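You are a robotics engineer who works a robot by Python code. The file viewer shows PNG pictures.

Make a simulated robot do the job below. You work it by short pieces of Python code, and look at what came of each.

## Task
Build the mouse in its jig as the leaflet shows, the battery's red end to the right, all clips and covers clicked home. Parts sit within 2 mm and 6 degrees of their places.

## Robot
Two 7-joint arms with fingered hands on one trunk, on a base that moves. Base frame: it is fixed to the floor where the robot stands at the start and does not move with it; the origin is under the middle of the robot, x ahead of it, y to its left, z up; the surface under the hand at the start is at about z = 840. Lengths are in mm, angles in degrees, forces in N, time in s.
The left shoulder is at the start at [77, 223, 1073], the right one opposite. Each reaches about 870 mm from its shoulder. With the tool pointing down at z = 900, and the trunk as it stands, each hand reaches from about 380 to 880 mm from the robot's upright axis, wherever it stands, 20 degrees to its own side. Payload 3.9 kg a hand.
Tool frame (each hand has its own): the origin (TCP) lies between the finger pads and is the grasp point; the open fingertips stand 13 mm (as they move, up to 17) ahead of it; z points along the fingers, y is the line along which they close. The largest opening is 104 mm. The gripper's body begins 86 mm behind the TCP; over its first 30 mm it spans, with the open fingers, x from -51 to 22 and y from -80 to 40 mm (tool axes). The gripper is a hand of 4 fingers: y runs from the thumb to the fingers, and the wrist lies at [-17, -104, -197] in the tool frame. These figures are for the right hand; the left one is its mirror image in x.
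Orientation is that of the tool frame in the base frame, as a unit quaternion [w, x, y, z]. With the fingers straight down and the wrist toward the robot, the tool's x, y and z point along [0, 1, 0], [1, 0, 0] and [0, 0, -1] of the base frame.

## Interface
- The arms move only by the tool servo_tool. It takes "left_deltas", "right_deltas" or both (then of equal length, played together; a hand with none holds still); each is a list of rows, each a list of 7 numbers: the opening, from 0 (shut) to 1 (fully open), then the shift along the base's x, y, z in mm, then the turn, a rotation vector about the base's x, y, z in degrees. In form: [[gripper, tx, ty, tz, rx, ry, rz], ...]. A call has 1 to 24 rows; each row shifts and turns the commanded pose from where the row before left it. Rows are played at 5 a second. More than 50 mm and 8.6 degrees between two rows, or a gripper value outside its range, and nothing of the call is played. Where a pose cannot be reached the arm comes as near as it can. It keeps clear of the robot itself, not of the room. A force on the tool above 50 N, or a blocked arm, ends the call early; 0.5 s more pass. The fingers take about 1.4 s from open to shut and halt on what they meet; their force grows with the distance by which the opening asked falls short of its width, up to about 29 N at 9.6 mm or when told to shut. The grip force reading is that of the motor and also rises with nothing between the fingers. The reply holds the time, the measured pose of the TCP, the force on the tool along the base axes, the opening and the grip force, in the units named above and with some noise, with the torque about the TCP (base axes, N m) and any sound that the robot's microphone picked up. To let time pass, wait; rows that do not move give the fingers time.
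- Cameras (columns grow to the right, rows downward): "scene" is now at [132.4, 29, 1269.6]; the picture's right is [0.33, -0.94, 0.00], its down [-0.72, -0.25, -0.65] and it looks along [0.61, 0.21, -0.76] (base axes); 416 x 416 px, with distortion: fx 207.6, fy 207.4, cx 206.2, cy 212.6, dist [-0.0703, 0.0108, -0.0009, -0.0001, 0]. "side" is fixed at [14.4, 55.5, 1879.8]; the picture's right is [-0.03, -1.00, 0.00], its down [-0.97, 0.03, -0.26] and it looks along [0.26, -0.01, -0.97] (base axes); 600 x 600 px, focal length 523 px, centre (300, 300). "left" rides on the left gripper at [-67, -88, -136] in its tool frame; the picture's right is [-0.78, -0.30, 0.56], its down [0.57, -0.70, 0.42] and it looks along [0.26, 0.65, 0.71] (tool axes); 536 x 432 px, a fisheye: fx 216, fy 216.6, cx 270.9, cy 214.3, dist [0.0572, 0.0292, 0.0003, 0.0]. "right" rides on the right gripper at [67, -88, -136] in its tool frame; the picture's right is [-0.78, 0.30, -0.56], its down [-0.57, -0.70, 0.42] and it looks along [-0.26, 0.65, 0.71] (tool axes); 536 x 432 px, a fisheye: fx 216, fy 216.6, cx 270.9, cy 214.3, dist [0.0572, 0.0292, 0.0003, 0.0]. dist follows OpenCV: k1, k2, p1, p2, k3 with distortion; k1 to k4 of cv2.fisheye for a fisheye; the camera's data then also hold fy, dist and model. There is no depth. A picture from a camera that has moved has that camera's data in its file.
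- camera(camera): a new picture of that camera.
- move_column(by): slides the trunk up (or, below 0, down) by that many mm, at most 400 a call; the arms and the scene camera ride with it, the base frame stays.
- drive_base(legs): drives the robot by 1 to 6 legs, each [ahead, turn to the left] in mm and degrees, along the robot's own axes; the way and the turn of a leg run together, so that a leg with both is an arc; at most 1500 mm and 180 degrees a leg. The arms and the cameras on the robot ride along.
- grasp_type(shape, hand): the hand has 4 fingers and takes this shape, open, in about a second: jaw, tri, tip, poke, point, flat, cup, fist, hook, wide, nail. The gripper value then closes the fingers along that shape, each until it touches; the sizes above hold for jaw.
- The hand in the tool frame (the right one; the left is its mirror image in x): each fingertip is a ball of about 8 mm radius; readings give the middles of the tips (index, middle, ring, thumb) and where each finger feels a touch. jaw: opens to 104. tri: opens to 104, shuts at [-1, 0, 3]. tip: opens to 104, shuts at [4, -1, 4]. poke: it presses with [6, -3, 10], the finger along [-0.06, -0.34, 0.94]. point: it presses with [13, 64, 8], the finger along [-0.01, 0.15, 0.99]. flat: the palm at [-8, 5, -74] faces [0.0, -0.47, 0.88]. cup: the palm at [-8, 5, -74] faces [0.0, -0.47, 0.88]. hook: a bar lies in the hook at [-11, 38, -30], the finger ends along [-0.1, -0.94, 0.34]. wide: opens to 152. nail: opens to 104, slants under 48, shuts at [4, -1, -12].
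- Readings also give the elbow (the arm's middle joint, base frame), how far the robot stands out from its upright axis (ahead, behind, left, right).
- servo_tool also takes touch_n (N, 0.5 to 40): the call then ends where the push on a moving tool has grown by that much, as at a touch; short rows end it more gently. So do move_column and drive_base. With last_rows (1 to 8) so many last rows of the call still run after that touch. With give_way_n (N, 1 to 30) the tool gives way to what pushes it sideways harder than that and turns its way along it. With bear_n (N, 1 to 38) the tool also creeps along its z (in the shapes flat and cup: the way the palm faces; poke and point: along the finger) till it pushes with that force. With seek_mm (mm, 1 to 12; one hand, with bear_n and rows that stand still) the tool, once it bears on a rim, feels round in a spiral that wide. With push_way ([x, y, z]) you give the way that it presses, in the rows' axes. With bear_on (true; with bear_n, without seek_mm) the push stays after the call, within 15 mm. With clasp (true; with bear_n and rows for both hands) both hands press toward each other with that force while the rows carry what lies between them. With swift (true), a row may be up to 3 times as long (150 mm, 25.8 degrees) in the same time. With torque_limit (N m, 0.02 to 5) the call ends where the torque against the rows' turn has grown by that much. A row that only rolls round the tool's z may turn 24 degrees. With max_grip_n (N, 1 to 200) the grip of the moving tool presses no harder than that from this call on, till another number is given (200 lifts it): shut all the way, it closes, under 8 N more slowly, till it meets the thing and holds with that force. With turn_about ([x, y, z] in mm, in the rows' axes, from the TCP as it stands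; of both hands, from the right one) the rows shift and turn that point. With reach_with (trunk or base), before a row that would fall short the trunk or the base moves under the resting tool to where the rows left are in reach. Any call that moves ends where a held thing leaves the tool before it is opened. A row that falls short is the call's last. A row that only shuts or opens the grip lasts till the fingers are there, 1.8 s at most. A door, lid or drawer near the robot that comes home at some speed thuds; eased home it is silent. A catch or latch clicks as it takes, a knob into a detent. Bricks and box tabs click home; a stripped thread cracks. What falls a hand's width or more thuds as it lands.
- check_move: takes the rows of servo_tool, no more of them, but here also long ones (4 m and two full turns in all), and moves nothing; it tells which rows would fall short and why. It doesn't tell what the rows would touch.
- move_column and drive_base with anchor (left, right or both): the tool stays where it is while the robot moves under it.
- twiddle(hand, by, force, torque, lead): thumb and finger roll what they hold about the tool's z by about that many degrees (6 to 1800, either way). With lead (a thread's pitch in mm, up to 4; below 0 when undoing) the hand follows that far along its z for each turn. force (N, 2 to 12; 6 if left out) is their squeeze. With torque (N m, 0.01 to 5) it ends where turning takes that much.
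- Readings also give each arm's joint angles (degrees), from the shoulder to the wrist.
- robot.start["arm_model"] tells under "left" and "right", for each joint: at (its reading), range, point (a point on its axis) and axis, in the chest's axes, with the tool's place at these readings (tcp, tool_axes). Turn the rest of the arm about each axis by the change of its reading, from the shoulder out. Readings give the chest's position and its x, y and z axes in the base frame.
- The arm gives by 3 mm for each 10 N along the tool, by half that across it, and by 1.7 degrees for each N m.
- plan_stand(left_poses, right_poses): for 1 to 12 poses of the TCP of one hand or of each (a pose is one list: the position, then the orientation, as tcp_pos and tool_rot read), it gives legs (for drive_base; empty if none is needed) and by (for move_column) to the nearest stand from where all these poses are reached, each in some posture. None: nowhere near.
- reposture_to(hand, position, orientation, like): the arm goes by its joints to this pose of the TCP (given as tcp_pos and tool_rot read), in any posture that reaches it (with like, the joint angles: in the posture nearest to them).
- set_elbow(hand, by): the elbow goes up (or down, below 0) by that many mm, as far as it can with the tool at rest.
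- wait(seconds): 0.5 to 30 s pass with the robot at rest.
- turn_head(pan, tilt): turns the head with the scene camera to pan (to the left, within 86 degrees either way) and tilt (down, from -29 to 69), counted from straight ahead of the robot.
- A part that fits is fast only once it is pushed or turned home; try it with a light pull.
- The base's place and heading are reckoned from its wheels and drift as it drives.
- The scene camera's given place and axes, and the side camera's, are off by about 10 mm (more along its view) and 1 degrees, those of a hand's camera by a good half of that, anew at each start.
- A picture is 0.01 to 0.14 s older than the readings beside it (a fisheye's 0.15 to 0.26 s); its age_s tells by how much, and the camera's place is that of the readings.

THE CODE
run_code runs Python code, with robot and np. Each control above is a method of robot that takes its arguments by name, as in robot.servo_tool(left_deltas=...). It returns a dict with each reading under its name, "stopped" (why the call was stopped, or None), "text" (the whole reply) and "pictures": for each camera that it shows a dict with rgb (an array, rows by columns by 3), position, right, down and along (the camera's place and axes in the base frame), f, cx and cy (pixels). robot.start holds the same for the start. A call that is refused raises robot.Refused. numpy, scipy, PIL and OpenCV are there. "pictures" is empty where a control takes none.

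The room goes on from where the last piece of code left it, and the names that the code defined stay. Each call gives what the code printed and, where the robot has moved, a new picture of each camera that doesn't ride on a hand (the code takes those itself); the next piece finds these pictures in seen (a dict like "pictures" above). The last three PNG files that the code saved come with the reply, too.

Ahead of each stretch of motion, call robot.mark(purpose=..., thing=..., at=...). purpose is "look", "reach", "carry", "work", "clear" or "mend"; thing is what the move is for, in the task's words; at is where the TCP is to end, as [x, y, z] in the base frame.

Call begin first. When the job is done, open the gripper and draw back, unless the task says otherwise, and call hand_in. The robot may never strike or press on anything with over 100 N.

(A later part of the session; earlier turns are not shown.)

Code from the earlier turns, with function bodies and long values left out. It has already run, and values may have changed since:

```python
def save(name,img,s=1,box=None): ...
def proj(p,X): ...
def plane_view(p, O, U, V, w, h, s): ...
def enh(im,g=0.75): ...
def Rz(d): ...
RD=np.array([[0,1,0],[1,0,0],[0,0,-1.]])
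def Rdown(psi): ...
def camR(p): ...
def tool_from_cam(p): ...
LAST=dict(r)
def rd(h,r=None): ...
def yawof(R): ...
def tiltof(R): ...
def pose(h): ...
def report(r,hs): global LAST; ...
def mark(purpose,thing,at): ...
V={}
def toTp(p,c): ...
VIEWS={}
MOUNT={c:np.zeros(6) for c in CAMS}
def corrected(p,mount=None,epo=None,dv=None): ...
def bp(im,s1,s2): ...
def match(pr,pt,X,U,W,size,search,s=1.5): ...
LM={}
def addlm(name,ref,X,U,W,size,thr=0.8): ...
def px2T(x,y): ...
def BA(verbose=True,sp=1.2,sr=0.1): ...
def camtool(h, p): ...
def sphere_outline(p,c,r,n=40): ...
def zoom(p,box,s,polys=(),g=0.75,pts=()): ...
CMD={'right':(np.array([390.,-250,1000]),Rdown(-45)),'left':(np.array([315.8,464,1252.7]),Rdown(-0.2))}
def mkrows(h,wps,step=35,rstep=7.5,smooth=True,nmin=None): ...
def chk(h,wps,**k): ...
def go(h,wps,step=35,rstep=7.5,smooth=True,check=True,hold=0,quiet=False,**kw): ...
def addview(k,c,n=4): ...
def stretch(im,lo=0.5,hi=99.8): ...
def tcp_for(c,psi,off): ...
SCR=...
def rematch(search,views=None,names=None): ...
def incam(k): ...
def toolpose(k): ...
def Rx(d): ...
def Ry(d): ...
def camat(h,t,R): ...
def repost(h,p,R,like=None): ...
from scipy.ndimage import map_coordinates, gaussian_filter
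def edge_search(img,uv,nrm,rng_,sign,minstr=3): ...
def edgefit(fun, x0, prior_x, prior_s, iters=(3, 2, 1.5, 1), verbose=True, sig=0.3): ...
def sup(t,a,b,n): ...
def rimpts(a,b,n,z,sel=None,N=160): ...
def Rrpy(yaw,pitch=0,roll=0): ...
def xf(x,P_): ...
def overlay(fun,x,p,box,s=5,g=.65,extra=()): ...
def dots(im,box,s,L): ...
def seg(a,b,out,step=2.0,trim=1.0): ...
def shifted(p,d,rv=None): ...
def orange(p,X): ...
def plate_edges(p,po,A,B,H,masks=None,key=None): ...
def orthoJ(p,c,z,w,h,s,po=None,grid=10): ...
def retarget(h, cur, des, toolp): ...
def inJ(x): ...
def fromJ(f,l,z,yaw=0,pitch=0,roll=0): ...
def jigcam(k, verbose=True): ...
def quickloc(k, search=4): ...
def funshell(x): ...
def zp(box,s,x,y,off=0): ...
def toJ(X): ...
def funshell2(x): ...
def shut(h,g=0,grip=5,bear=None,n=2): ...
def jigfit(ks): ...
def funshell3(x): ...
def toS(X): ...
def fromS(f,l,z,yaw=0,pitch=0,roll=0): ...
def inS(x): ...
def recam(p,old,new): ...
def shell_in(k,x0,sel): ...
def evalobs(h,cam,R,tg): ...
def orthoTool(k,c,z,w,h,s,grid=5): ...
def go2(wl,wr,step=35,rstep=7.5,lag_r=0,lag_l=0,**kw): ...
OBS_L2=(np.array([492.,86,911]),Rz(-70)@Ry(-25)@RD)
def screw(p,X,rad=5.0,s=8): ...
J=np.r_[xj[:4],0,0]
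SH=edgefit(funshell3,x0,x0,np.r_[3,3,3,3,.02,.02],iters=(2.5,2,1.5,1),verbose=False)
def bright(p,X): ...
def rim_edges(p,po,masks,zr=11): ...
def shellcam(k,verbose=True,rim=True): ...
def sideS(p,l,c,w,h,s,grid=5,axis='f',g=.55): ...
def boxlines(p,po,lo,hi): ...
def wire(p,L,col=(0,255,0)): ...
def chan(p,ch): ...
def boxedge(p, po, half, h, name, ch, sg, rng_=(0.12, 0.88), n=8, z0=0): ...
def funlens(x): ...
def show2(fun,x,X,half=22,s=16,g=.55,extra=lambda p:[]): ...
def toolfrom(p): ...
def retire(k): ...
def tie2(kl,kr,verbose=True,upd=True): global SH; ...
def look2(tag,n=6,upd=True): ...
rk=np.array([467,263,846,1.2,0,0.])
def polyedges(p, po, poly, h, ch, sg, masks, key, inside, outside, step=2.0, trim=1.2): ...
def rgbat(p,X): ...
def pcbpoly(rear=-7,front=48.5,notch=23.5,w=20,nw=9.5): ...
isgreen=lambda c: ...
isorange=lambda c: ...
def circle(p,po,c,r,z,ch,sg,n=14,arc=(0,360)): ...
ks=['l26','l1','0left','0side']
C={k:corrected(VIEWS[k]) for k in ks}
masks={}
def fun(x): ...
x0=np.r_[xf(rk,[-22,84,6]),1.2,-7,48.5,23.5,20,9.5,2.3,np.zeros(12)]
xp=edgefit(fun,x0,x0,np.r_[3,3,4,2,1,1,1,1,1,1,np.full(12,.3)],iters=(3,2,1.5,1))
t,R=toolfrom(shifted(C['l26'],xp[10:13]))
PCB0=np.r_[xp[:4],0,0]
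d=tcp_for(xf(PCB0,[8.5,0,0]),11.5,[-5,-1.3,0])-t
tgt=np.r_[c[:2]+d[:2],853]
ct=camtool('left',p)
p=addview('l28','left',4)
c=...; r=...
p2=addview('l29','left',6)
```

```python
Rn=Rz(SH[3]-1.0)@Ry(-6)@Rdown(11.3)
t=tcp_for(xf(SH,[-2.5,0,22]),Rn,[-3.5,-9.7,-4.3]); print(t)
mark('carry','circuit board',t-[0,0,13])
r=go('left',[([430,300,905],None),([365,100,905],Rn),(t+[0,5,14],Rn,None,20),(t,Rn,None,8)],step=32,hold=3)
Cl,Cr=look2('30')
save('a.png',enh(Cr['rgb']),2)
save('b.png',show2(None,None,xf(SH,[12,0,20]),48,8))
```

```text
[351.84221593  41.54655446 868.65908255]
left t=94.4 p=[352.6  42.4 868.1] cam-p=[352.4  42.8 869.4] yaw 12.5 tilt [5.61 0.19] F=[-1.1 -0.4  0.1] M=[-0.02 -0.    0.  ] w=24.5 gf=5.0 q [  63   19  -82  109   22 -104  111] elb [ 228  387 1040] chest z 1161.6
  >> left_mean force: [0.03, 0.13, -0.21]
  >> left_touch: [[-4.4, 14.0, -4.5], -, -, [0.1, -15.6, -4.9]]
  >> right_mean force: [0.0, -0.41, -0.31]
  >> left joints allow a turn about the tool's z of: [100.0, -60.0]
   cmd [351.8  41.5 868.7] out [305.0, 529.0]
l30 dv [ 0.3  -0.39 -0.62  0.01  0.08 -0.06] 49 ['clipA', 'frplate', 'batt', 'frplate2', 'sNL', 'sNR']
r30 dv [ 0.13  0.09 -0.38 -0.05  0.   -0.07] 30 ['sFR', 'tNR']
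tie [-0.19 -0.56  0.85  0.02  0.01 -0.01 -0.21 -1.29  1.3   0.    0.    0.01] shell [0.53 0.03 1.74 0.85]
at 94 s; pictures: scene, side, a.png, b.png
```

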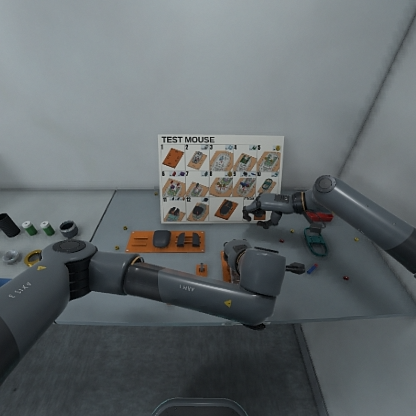

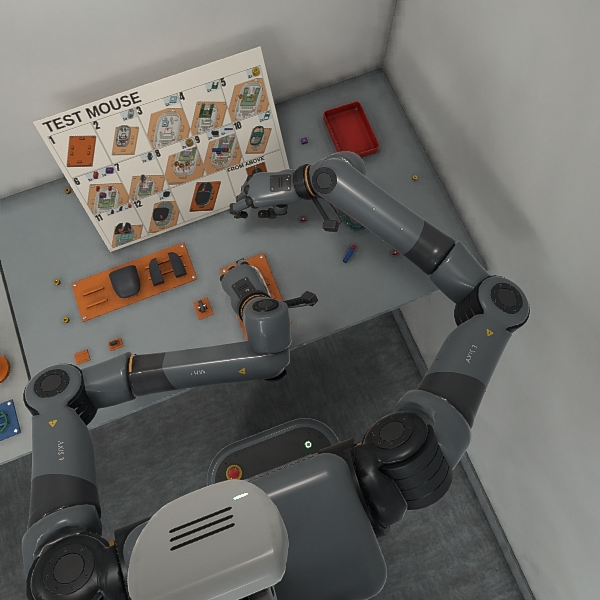

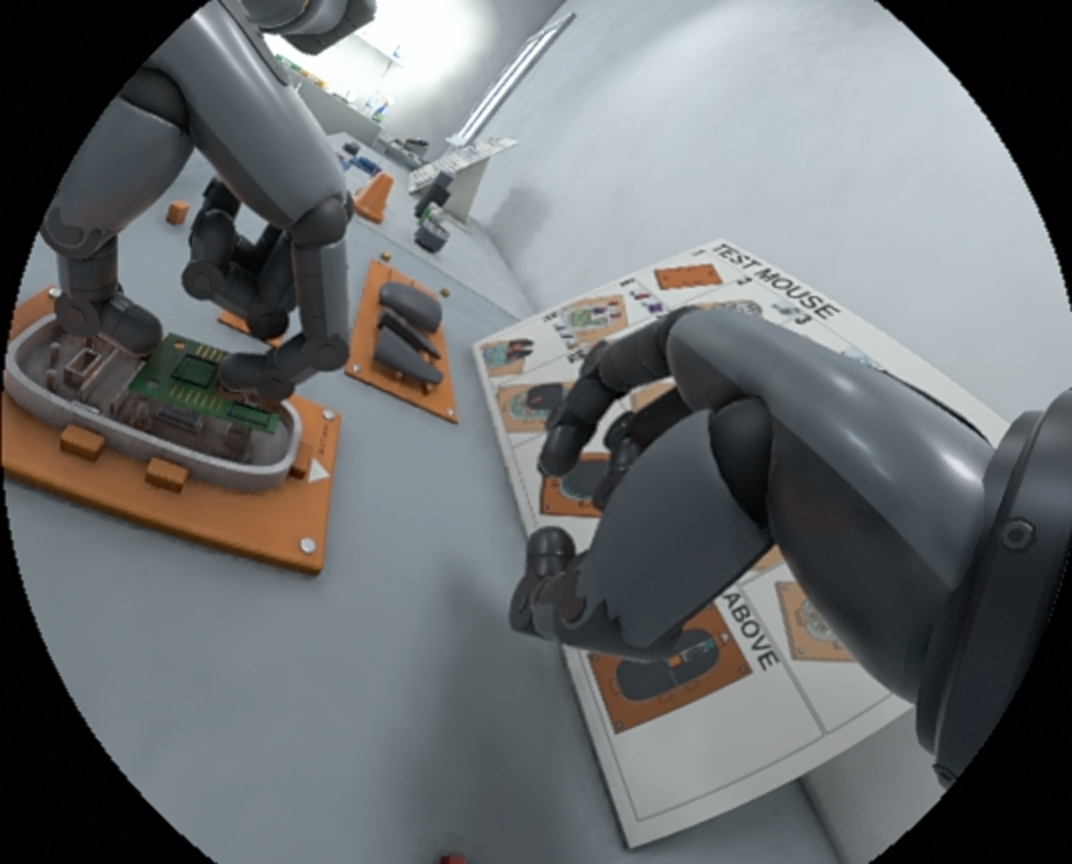

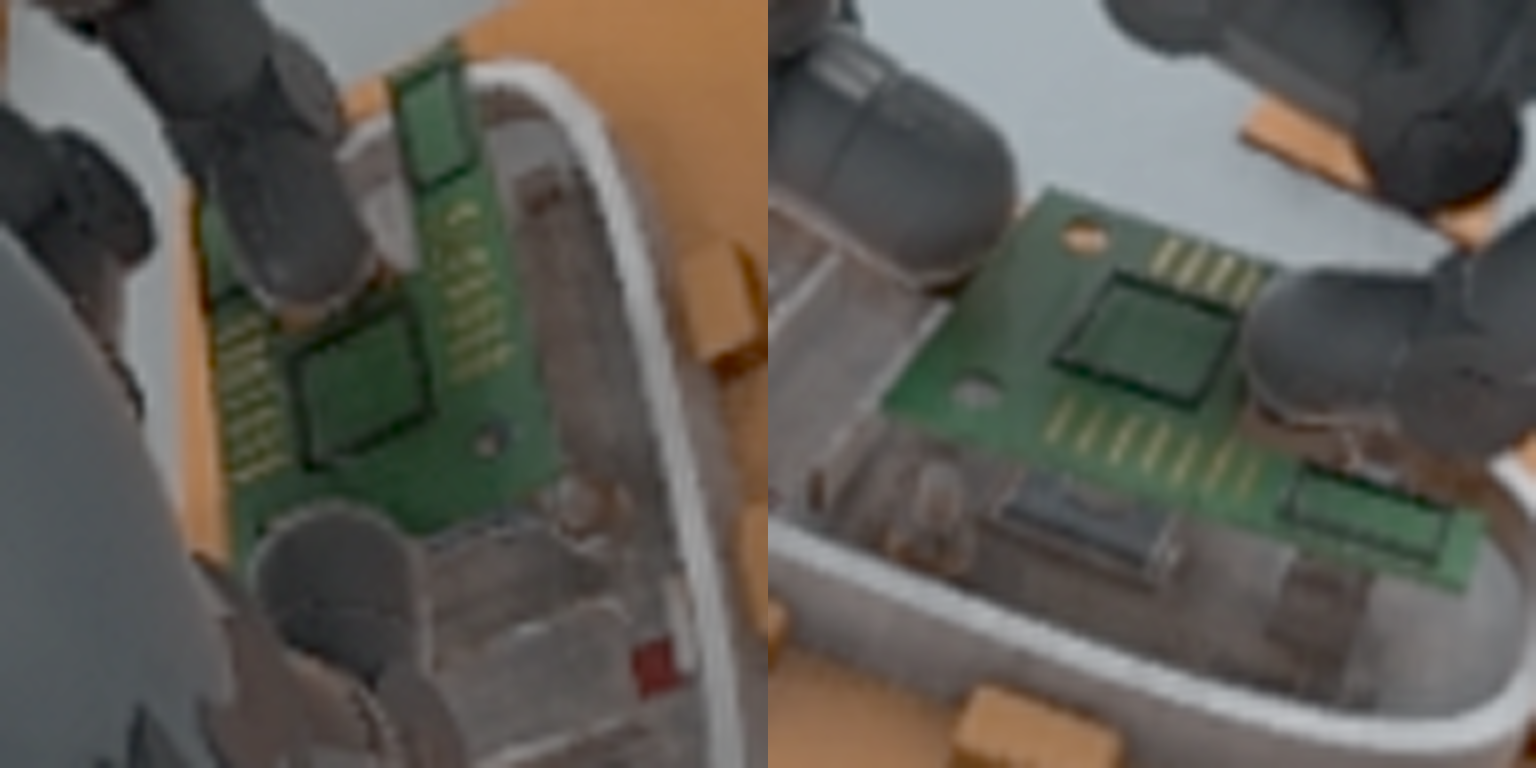

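```python
def getv(k): return VIEWS[k] if k in VIEWS else V[k]
def tierim(ks,verbose=True,rimfun=None):
    # cameras moved onto the shell as SH has it; only the shell's turn in the jig is updated
    global SH
    ps=[corrected(getv(k)) for k in ks]; n=len(ps); x=np.r_[np.zeros(6*n),SH[3]]; x0=x.copy(); rimfun=rimfun or rim_edges
    for rep in range(2):
        masks=[{} for p in ps]
        def fun(x):
            out=[]; sh=np.r_[SH[:3],x[-1],0,0]
            for i,p in enumerate(ps): out+=rimfun(shifted(p,x[6*i:6*i+3],x[6*i+3:6*i+6]),sh,masks[i])
            return out
        x=edgefit(fun,x,x0,np.r_[np.tile([.9]*3+[.04]*3,n),.7],iters=(2.5,1.5) if rep==0 else (1.2,1),verbose=False)
    m=x[:-1].reshape(-1,6)[:,:2].mean(0); SH=np.r_[SH[:2]-m,SH[2],x[-1],0,0]
    if verbose: print('tie',np.round(x[:-1].reshape(-1,6)[:,:3],2).tolist(),[len(e[1]) for e in fun(x)],'shell',inJ(SH)[:4])
    return [shifted(p,x[6*i:6*i+3]-[*m,0],x[6*i+3:6*i+6]) for i,p in enumerate(ps)]
def look2(tag,n=6):
    for c in ('left','right'): addview(c[0]+tag,c,n); quickloc(c[0]+tag); retire(c[0]+tag)
    return tierim(['l'+tag,'r'+tag])
SHk=SH.copy(); SH[3]=J[3]-.58
A20,=tierim(['l20']); S20=SH.copy(); SH=SHk.copy()
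A25l,A25r,A26=tierim(['l25','r25','r26']); A20=recam(A20,S20,SH); S25=SH.copy()
CL=[A20,A25l,A25r,A26]
save('a.png',np.vstack([np.hstack([orthoJ(c,(-2.5,l),12.3,16,16,24,SH,2) for c in CL]) for l in (14,-14)]))
```

```text
tie [[0.37, 0.6, 1.32]] [83, 74, 160] shell [ 0.15 -0.56  1.74 -0.53]
tie [[-0.03, 0.76, 0.77], [0.13, 0.09, 0.72], [-0.26, -1.33, 1.33]] [55, 66, 143, 52, 68, 124, 58, 65, 160] shell [0.59 0.18 1.74 0.78]
at 94 s; pictures: a.png
```

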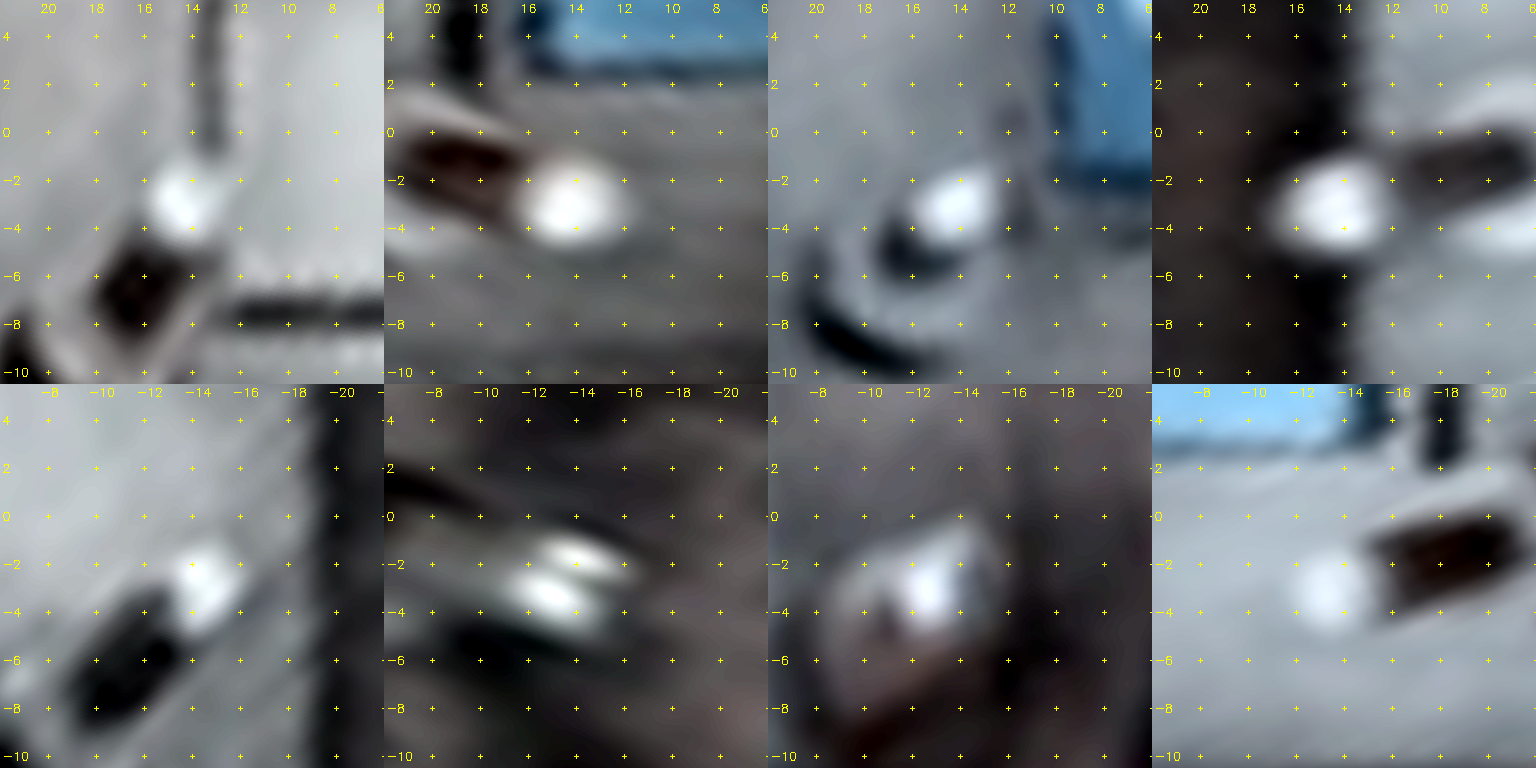

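```python
SH[2]-=0.9
Cl,Cr=tierim(['l30','r30'])
notgreen=lambda c:(c[:,1]-c[:,0]<3)
def mkpcb():
    masks={}
    def fun(x):
        out=[]
        for k,p in (('l',Cl),('r',Cr)):
            def outside(c): return notgreen(c)&((c[:,0]-c[:,2]>4)|(c.mean(1)>95))
            out+=polyedges(p,x[:6],pcbpoly(-7,49,24,19.9,9.6),1.6,'g',-1,masks,k,isgreen,outside)
        out.append(circle(Cl,x[:6],(0,-14),2.0,0.8,'g',1)); out.append(circle(Cr,x[:6],(0,-14),2.0,0.8,'g',1)); out.append(circle(Cr,x[:6],(0,14),2.0,0.8,'g',1))
        return out
    return fun
def fitpcb(x0):
    x=edgefit(mkpcb(),x0,x0,np.r_[3,3,3,3,3,3],iters=(3,2),verbose=False); f=mkpcb()
    x=edgefit(f,x,x0,np.r_[3,3,3,3,3,3],iters=(1.5,1.2,1)); print(inS(x)); return x,f
t,R=toolfrom(Cl)
xp,f=fitpcb(np.r_[t+R@[-3.5,-9.7,-4.3],SH[3],-6,0]); print('in tool',R.T@(xp[:3]-t))
save('a.png',show2(f,xp,xf(SH,[12,0,20]),48,8))
```

```text
tie [[-0.19, -0.4, 0.02], [-0.14, -1.13, 0.47]] [24, 73, 97, 33, 65, 102] shell [0.77 0.94 0.84 0.86]
x [343.65  36.93 871.91   2.81  -3.79  -0.58] 
sd [0.1  0.13 0.14 0.3  0.39 0.29]
edges [(23, 25, 0.13), (10, 10, 0.37), (12, 12, 0.18), (5, 6, 0.13), (13, 13, 0.14), (2, 2, 0.07), (11, 11, 0.25), (1, 3, 0.62), (4, 8, 0.75), (12, 14, 0.3), (14, 14, 0.12), (14, 14, 0.14)]
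[-1.83 -0.36 22.8   0.72 -3.79 -0.58]
in tool [-3.81778315 -9.53563464 -4.08292349]
at 94 s; pictures: a.png
```

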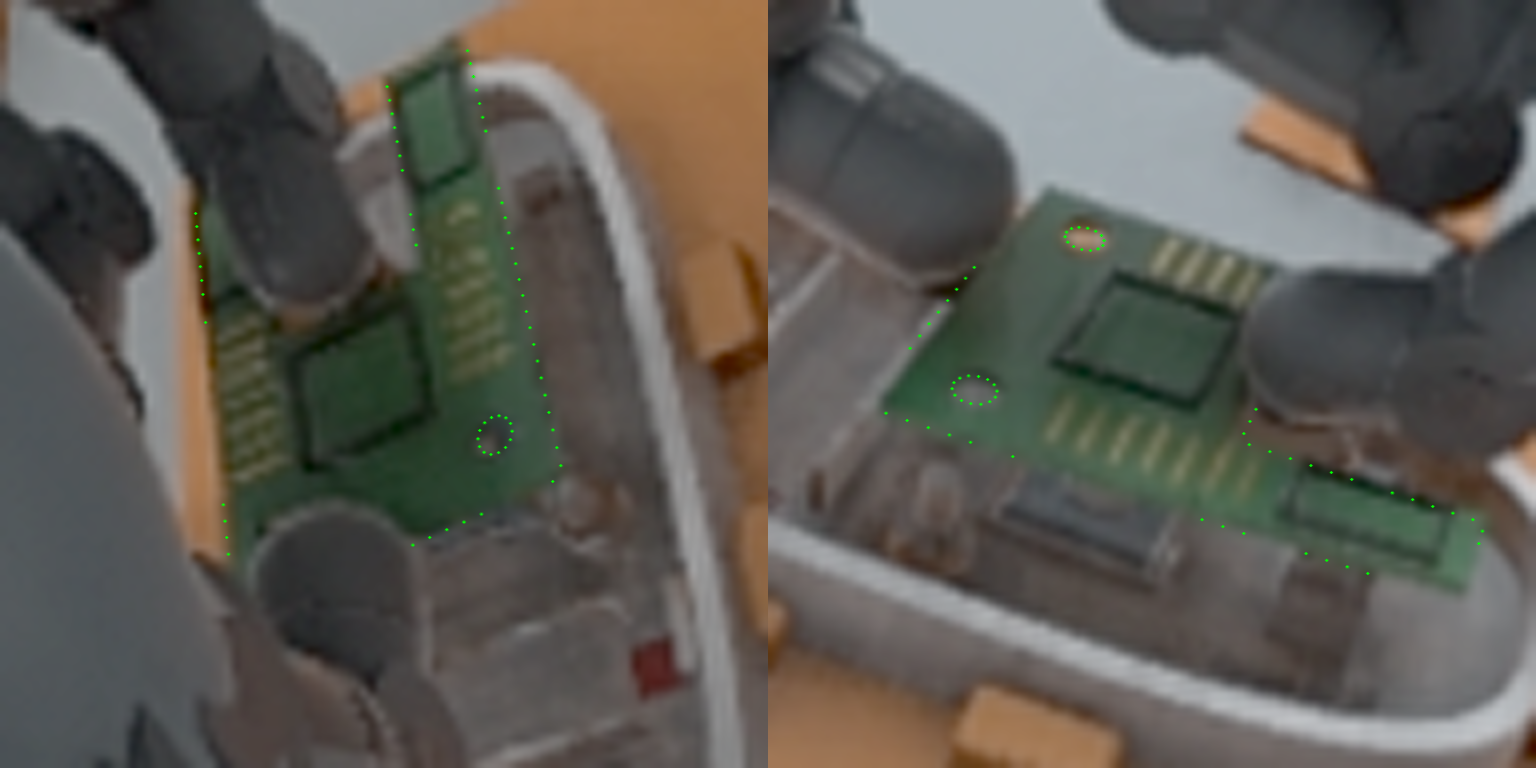

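```python
pn,Rn=retarget('left',xp,fromS(-3,0,14.5,0,-5.5,0),t)
r=go('left',[(pn,Rn,None,3)],smooth=False,hold=3)
Cl,Cr=look2('31')
t,R=toolfrom(Cl)
xp,f=fitpcb(np.r_[t+R@[-3.8,-9.5,-4.1],SH[3],-5.5,0]); print('in tool',R.T@(xp[:3]-t))
def pins(p): return [(proj(p,circle(p,SH,(-3,l),1.9,12.3,'y',1,24)[1][list(range(24))+[0]]),(255,0,0)) for l in (14,-14)]
save('a.png',show2(f,xp,xf(SH,[10,0,14]),40,10,extra=pins))
```

```text
left t=95.7 p=[350.5  42.7 859.6] cam-p=[350.9  41.4 859.7] yaw 12.0 tilt [7.19 0.73] F=[-0.5 -0.  -0.5] M=[0.02 0.02 0.04] w=24.5 gf=5.4 q [  62   18  -84  109   20 -104  112] elb [ 230  383 1042] chest z 1161.6
  >> left_mean force: [0.07, -0.28, 0.02]
  >> left_touch: [[-3.8, 13.9, -4.9], -, -, [0.0, -16.2, -4.6]]
  >> right_mean force: [-0.15, -0.11, 0.06]
  >> left joints allow a turn about the tool's z of: [100.0, -60.0]
   cmd [350.8  41.8 860.7] out [305.0, 529.0]
l31 dv [ 0.16  0.95  1.18 -0.04 -0.01 -0.05] 47 ['clipA', 'batt', 'frplate2', 'sNL', 'sNR']
r31 dv [ 0.16  0.18 -0.45 -0.05  0.01 -0.08] 30 ['sFR', 'tNR']
tie [[0.22, 0.46, -0.27], [0.05, -0.36, 0.42]] [21, 73, 97, 31, 65, 112] shell [0.63 0.9  0.84 0.88]
x [342.74  37.13 863.23   2.16  -6.04   0.48] 
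sd [0.1  0.12 0.12 0.27 0.32 0.24]
edges [(24, 26, 0.12), (5, 5, 0.25), (11, 12, 0.52), (11, 11, 0.28), (8, 8, 0.13), (25, 25, 0.11), (7, 7, 0.48), (10, 10, 0.1), (10, 12, 0.26), (13, 14, 0.41), (13, 14, 0.26), (10, 14, 0.24)]
[-2.59 -0.08 14.11  0.06 -6.04  0.48]
in tool [-3.64400408 -9.08579836 -3.81119724]
at 96 s; pictures: scene, side, a.png
```

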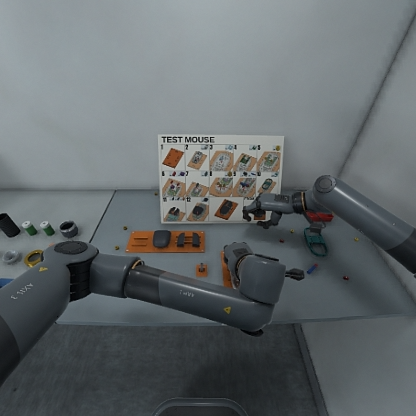

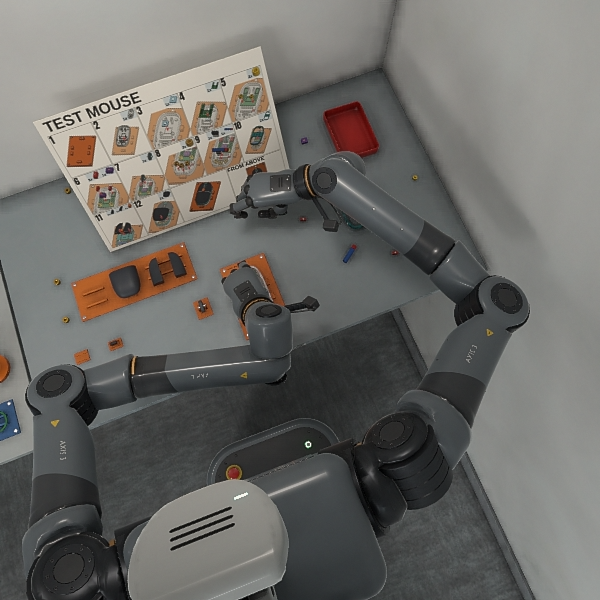

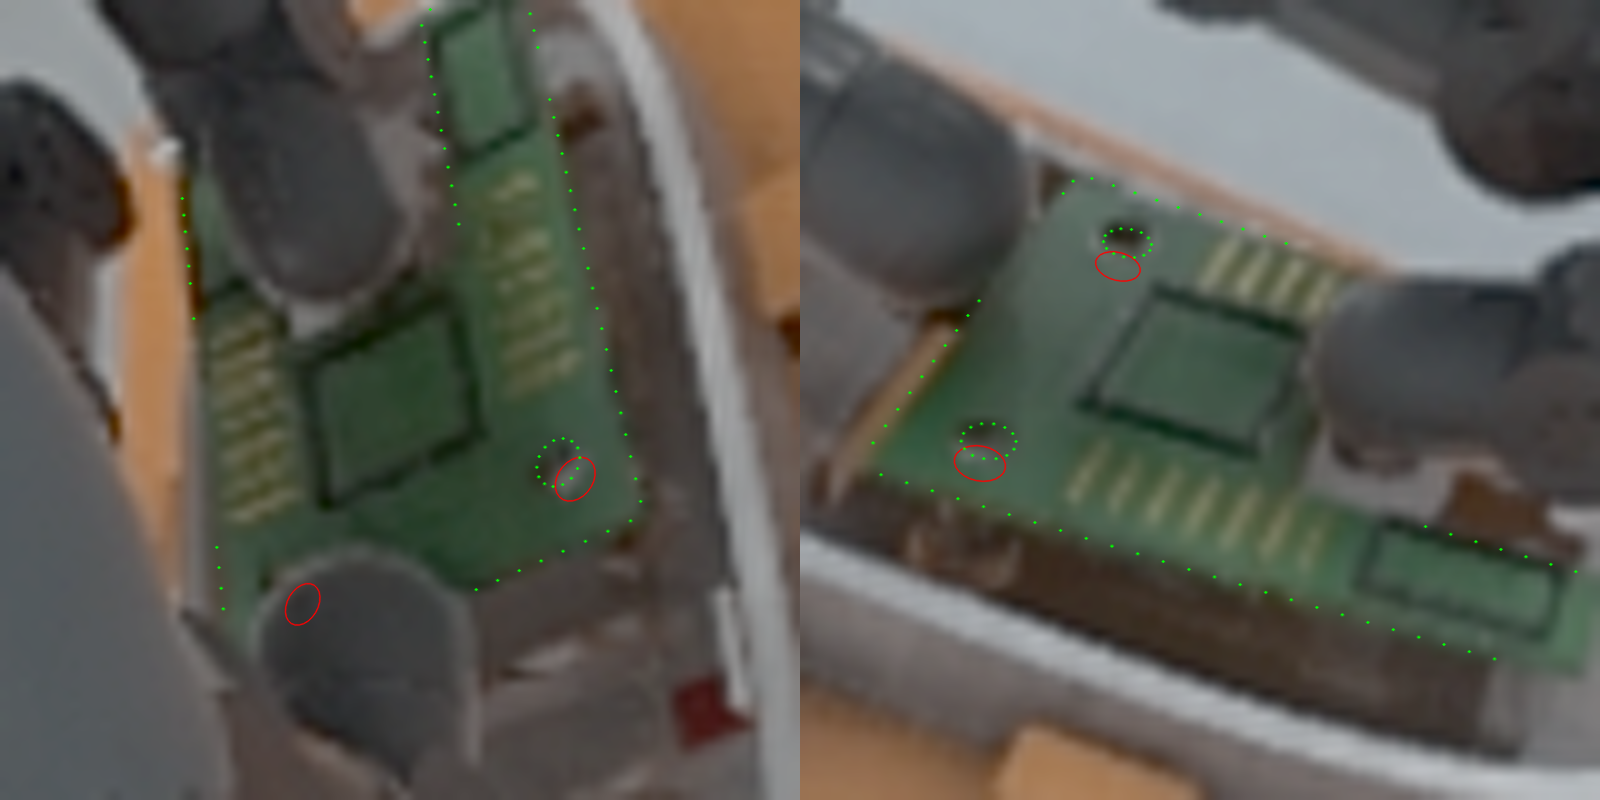

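```python
c,Rc=CMD['left']
r=go('left',[(c+[-0.35,0.05,-0.5],None,None,1),(c+[-0.35,0.05,-9],None,None,1)],smooth=False,touch_n=1.5)
r=robot.wait(seconds=0.5); report(r,['left'])
Cl,Cr=look2('32')
t,R=toolfrom(Cl)
xp,f=fitpcb(np.r_[t+R@[-3.7,-9.3,-4],SH[3],-5.5,0]); print('in tool',R.T@(xp[:3]-t))
save('a.png',show2(None,xp,xf(SH,[10,0,11]),40,10))
```

```text
left t=97.9 p=[351.9  41.  855.3] cam-p=[350.8  42.5 854.8] yaw 11.9 tilt [7.07 0.72] F=[-0.7  0.8  0.5] M=[ 0.03  0.02 -0.01] w=24.5 gf=4.8 q [  62   18  -85  108   20 -103  112] elb [ 225  386 1036] chest z 1161.6
  >> left_touch: [[-4.0, 13.6, -5.6], -, -, [-0.7, -16.2, -4.7]]
  >> left joints allow a turn about the tool's z of: [100.0, -60.0]
  >> stopped in row 8 (left hand): the force on the tool changed by as much as was asked; the commanded pose now lies on the row's line, as far along as the tool got
  STOPPED: stopped in row 8 (left hand): the force on the tool changed by as much as was asked; the commanded pose now lies on the row's line, as far along as the tool got
   cmd [351.9  41.  855.3] out [305.0, 529.0]
left t=98.4 p=[351.9  41.  855.3] cam-p=[350.9  42.5 854.7] yaw 11.9 tilt [7.09 0.73] F=[-0.6  0.   0.6] M=[-0.03  0.   -0.04] w=24.4 gf=5.0 q [  62   18  -85  108   20 -103  112] elb [ 225  386 1036] chest z 1161.6
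  >> left_mean force: [-0.68, 0.1, 0.43]
  >> left_touch: [[-3.9, 13.7, -5.0], -, -, [-0.9, -15.9, -5.1]]
  >> right_mean force: [-0.01, -0.3, 0.28]
l32 dv [ 0.32 -0.01  1.93 -0.05 -0.01 -0.03] 46 ['clipA', 'frplate2', 'sNL', 'sNR']
r32 dv [ 0.13  0.21 -0.37 -0.05  0.01 -0.08] 30 ['sFR', 'tNR']
tie [[-0.18, 0.24, -0.17], [-0.06, -0.6, 0.52]] [26, 71, 105, 35, 65, 125] shell [0.75 1.08 0.84 0.62]
x [342.92  37.58 859.14   1.94  -5.51  -0.19] 
sd [0.09 0.12 0.12 0.26 0.31 0.25]
edges [(21, 23, 0.13), (5, 5, 0.14), (10, 11, 0.32), (12, 14, 0.22), (7, 8, 0.17), (25, 25, 0.12), (10, 10, 0.53), (0, 2, None), (11, 11, 0.15), (11, 14, 0.11), (11, 14, 0.14), (10, 14, 0.15), (6, 14, 0.56)]
[-2.52  0.18 10.02  0.09 -5.51 -0.19]
in tool [-3.46472035 -8.74559807 -3.76004712]
at 98 s; pictures: scene, side, a.png
```

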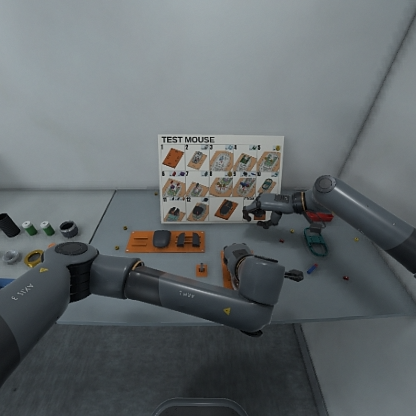

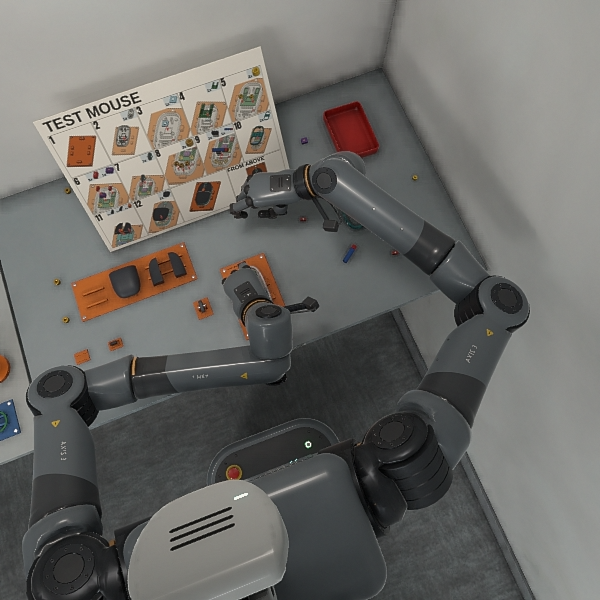

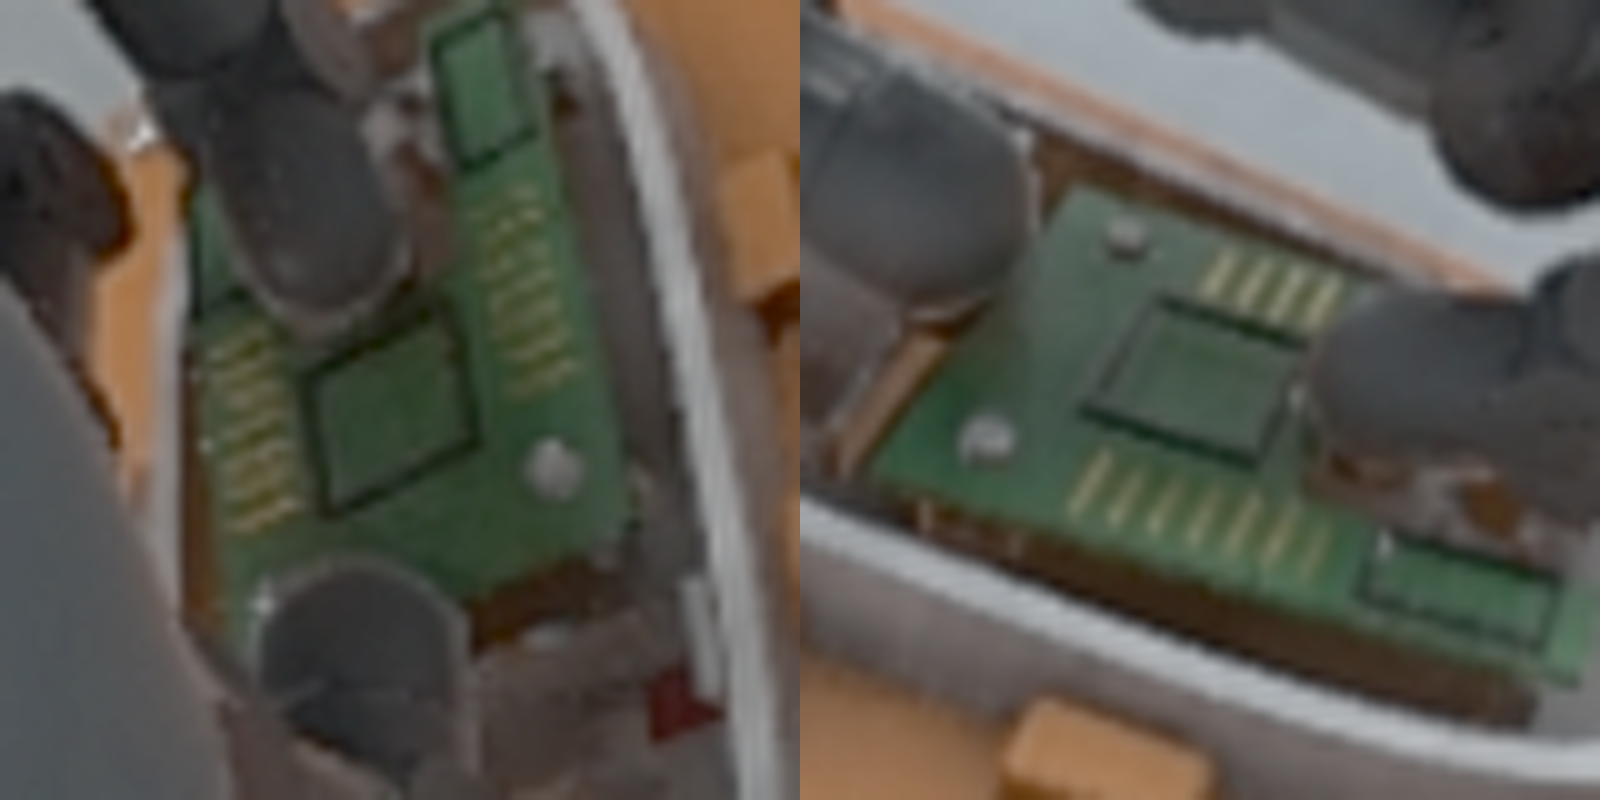

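```python
c,Rc=CMD['left']
mark('clear','circuit board',c+[0,20,40])
r=go('left',[(c+[0,0,0.3],None,0.27),(c+[0,0,0.3],None,0.3),(c+[0,0,0.3],None,0.3),(c+[0,0,10],None,0.3,5),(c+[8,22,42],Rdown(0),0.3,15)],smooth=False,hold=2)
Cl,Cr=look2('33')
xp,f=fitpcb(fromS(-3,0,5))
save('a.png',show2(None,xp,xf(SH,[15,0,7]),45,9))
```

```text
left t=101.0 p=[359.   64.7 898.1] cam-p=[358.   64.5 898.8] yaw -0.3 tilt [0.13 0.03] F=[-0.4 -0.3 -0.3] M=[ 0.04 -0.   -0.02] w=32.0 gf=0.1 q [ 63  28 -76 117  29 -96  96] elb [ 233  428 1060] chest z 1161.6
  >> left_mean force: [-0.35, -0.31, -0.03]
  >> right_mean force: [0.2, -0.43, -0.08]
  >> left joints allow a turn about the tool's z of: [260.0, -70.0]
   cmd [359.9  63.  897.3] out [338.0, 529.0]
l33 dv [ 0.6   0.61 -0.55 -0.07  0.06 -0.09] 48 ['clipA', 'frplate', 'batt', 'frplate2', 'sFR', 'sNL', 'sNR']
r33 dv [ 0.25  0.59 -0.43 -0.05 -0.   -0.08] 30 ['sFR', 'tNR']
tie [[0.13, 0.89, 0.35], [0.07, -0.26, 0.52]] [90, 66, 154, 57, 65, 160] shell [0.65 0.77 0.84 0.06]
x [342.81  37.27 855.72   1.13   2.09   0.66] 
sd [0.08 0.13 0.17 0.27 0.49 0.39]
edges [(7, 7, 0.3), (2, 2, 0.59), (2, 4, 0.17), (2, 3, 0.89), (26, 27, 0.24), (1, 4, 0.83), (4, 4, 0.28), (4, 4, 0.07), (19, 23, 0.1), (13, 13, 0.1), (14, 14, 0.26), (12, 14, 0.18), (9, 14, 0.24)]
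[-2.54  0.16  6.61 -0.15  2.09  0.66]
at 101 s; pictures: scene, side, a.png
```

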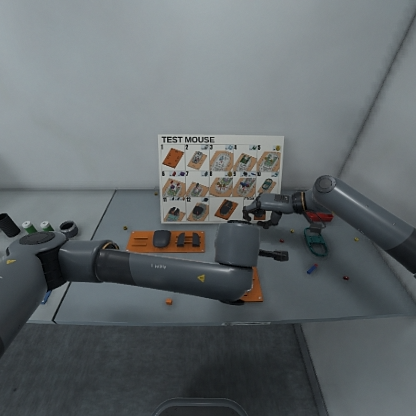

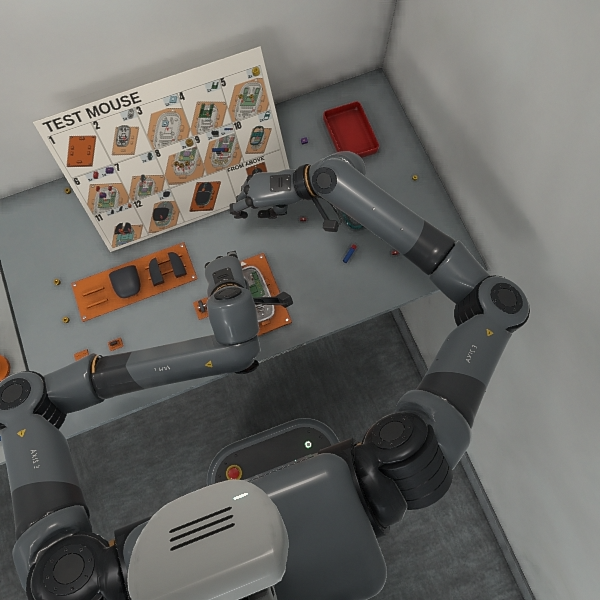

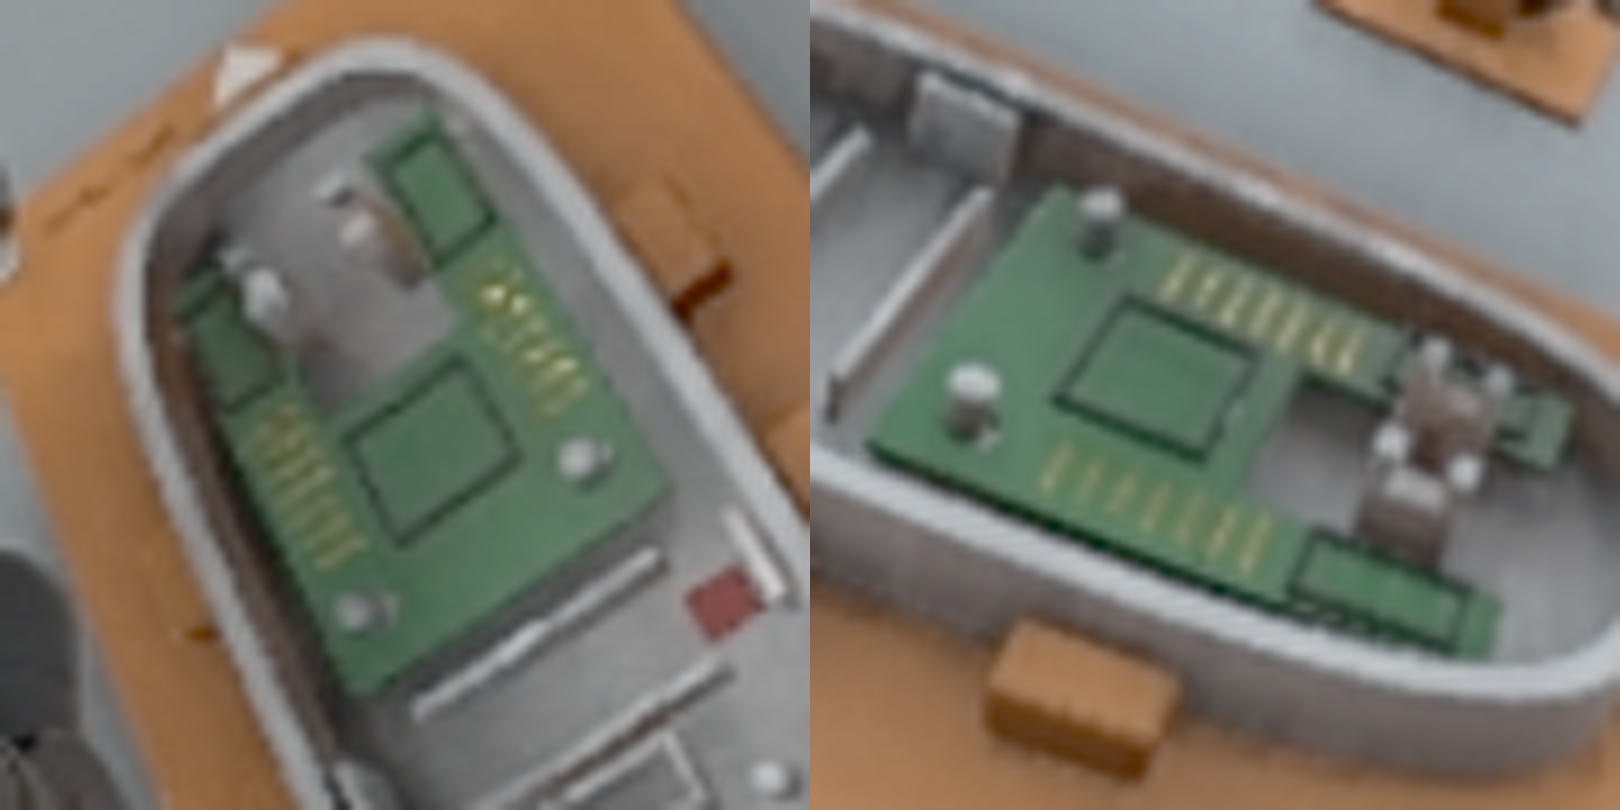

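```python
def stereo_z(pa,pb,c,zs,size,po=None,s=6):
    po=SH if po is None else po; R=Rrpy(*po[3:6]); best=[]
    for z in zs:
        a,b=[bp(plane_view(p,xf(po,[c[0],c[1],z]),-R[:,1],R[:,0],size[1]+6,size[0]+6,s).astype(np.float32).mean(2),.4*s,1.6*s)[3*s:-3*s,3*s:-3*s] for p in (pa,pb)]
        best.append(np.corrcoef(a.ravel(),b.ravel())[0,1])
    k=int(np.argmax(best)); return round(float(zs[k]),2),round(best[k],2)
zs=np.arange(4,11,.1)
for nm,c,sz in [('chip',(9.5,0),(17,19)),('chip rear',(2,0),(6,19)),('chip front',(17,0),(6,19)),('swR',(36,-15),(18,8)),('swL rear',(28,15),(5,9)),('gold R',(15,-15),(20,8)),('gold L',(15,15),(20,8))]: print(nm,stereo_z(Cl,Cr,c,zs,sz))
A33l,A33r,S33=Cl,Cr,SH.copy()
save('a.png',np.hstack([orthoJ(c,(18,0),7.2,50,66,14,SH,5) for c in (Cl,Cr)]))
```

```text
chip (8.1, np.float64(0.7))
chip rear (8.0, np.float64(0.78))
chip front (8.3, np.float64(0.64))
swR (8.1, np.float64(0.79))
swL rear (7.7, np.float64(0.71))
gold R (7.9, np.float64(0.34))
gold L (7.8, np.float64(0.69))
at 101 s; pictures: a.png
```

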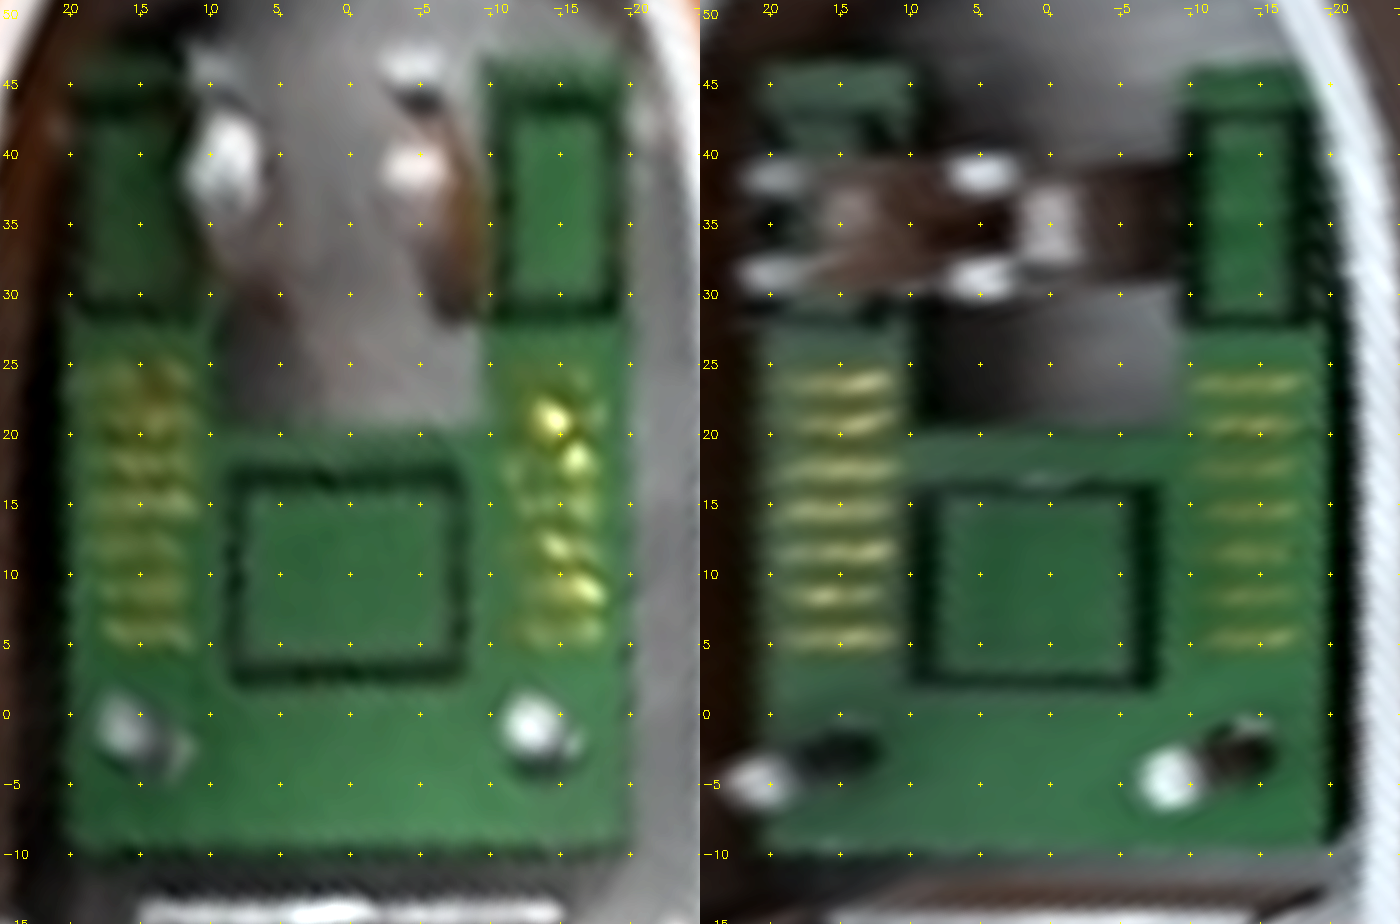

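```python
t=tcp_for([516.5,-166,845],5,[4.8,-1.2,-4.6]); print(t)
mark('reach','yellow clip',t)
r=go2([([400,130,925],Rz(-35)@Ry(-12)@RD),OBS_L2],[([495,-90,925],Rz(40)@Ry(-12)@RD),(t+[-3,5,45],10),(t+[0,0,20],5,0.17,12)],step=35,rstep=8,lag_l=3)
r=robot.wait(seconds=0.5); report(r,['right']); print(r['right_fingertips'])
p=addview('r34','right',6); quickloc('r34'); p=corrected(VIEWS['r34'])
q=addview('l34','left',6); quickloc('l34'); q=corrected(VIEWS['l34'])
ct=camtool('right',p)
save('a.png',zoom(p,(215,205,315,305),9,[(sphere_outline(ct,x,7),(0,255,0)) for x in LAST['right_fingertips'][::3]],0.6))
```

```text
[ 518.1137812  -170.67714766  840.4       ]
left t=104.3 p=[490.7  87.3 909.7] cam-p=[489.9  88.9 911.1] yaw -70.0 tilt [  8.66 -23.62] F=[ 0.6  0.1 -0.1] M=[-0.03  0.02  0.06] w=32.0 gf=0.1 q [  97   47 -118   98   72   14   25] elb [ 238  470 1237] chest z 1160.3
right t=104.3 p=[ 514.9 -170.1  860.6] cam-p=[ 513.8 -169.6  860.8] yaw 5.0 tilt [-0.19  0.48] F=[-0.1 -0.1  0.7] M=[ 0.01 -0.   -0.01] w=17.9 gf=0.0 q [ 42  75 -57 103  54 -46  45] elb [  94 -332 1119] chest z 1160.3
  >> left joints allow a turn about the tool's z of: [220.0, 0.0]
  >> right joints allow a turn about the tool's z of: [150.0, -110.0]
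right t=104.8 p=[ 515.2 -170.   860.3] cam-p=[ 514.1 -169.5  860.5] yaw 5.1 tilt [-0.17  0.44] F=[-0.3  0.2  0.6] M=[0.02 0.02 0.02] w=18.5 gf=0.0 q [ 42  75 -57 103  53 -46  45] elb [  94 -327 1120] chest z 1160.5
  >> left_mean force: [-0.42, 0.19, -0.29]
  >> right_mean force: [-0.09, 0.02, 0.04]
[[8.6, 15.9, -12.0], [-11.3, -3.0, -46.2], [-29.2, -7.6, -52.4], [0.2, -18.0, -12.9]]
r34 dv [0.77 0.37 0.13 0.   0.   0.07] 11 ['clipA', 'swA', 'frplate', 'frplate2']
l34 dv [-0.98  0.44  0.37  0.04 -0.01  0.02] 13 ['swB', 'sFL', 'tNR']
at 105 s; pictures: scene, side, a.png
```

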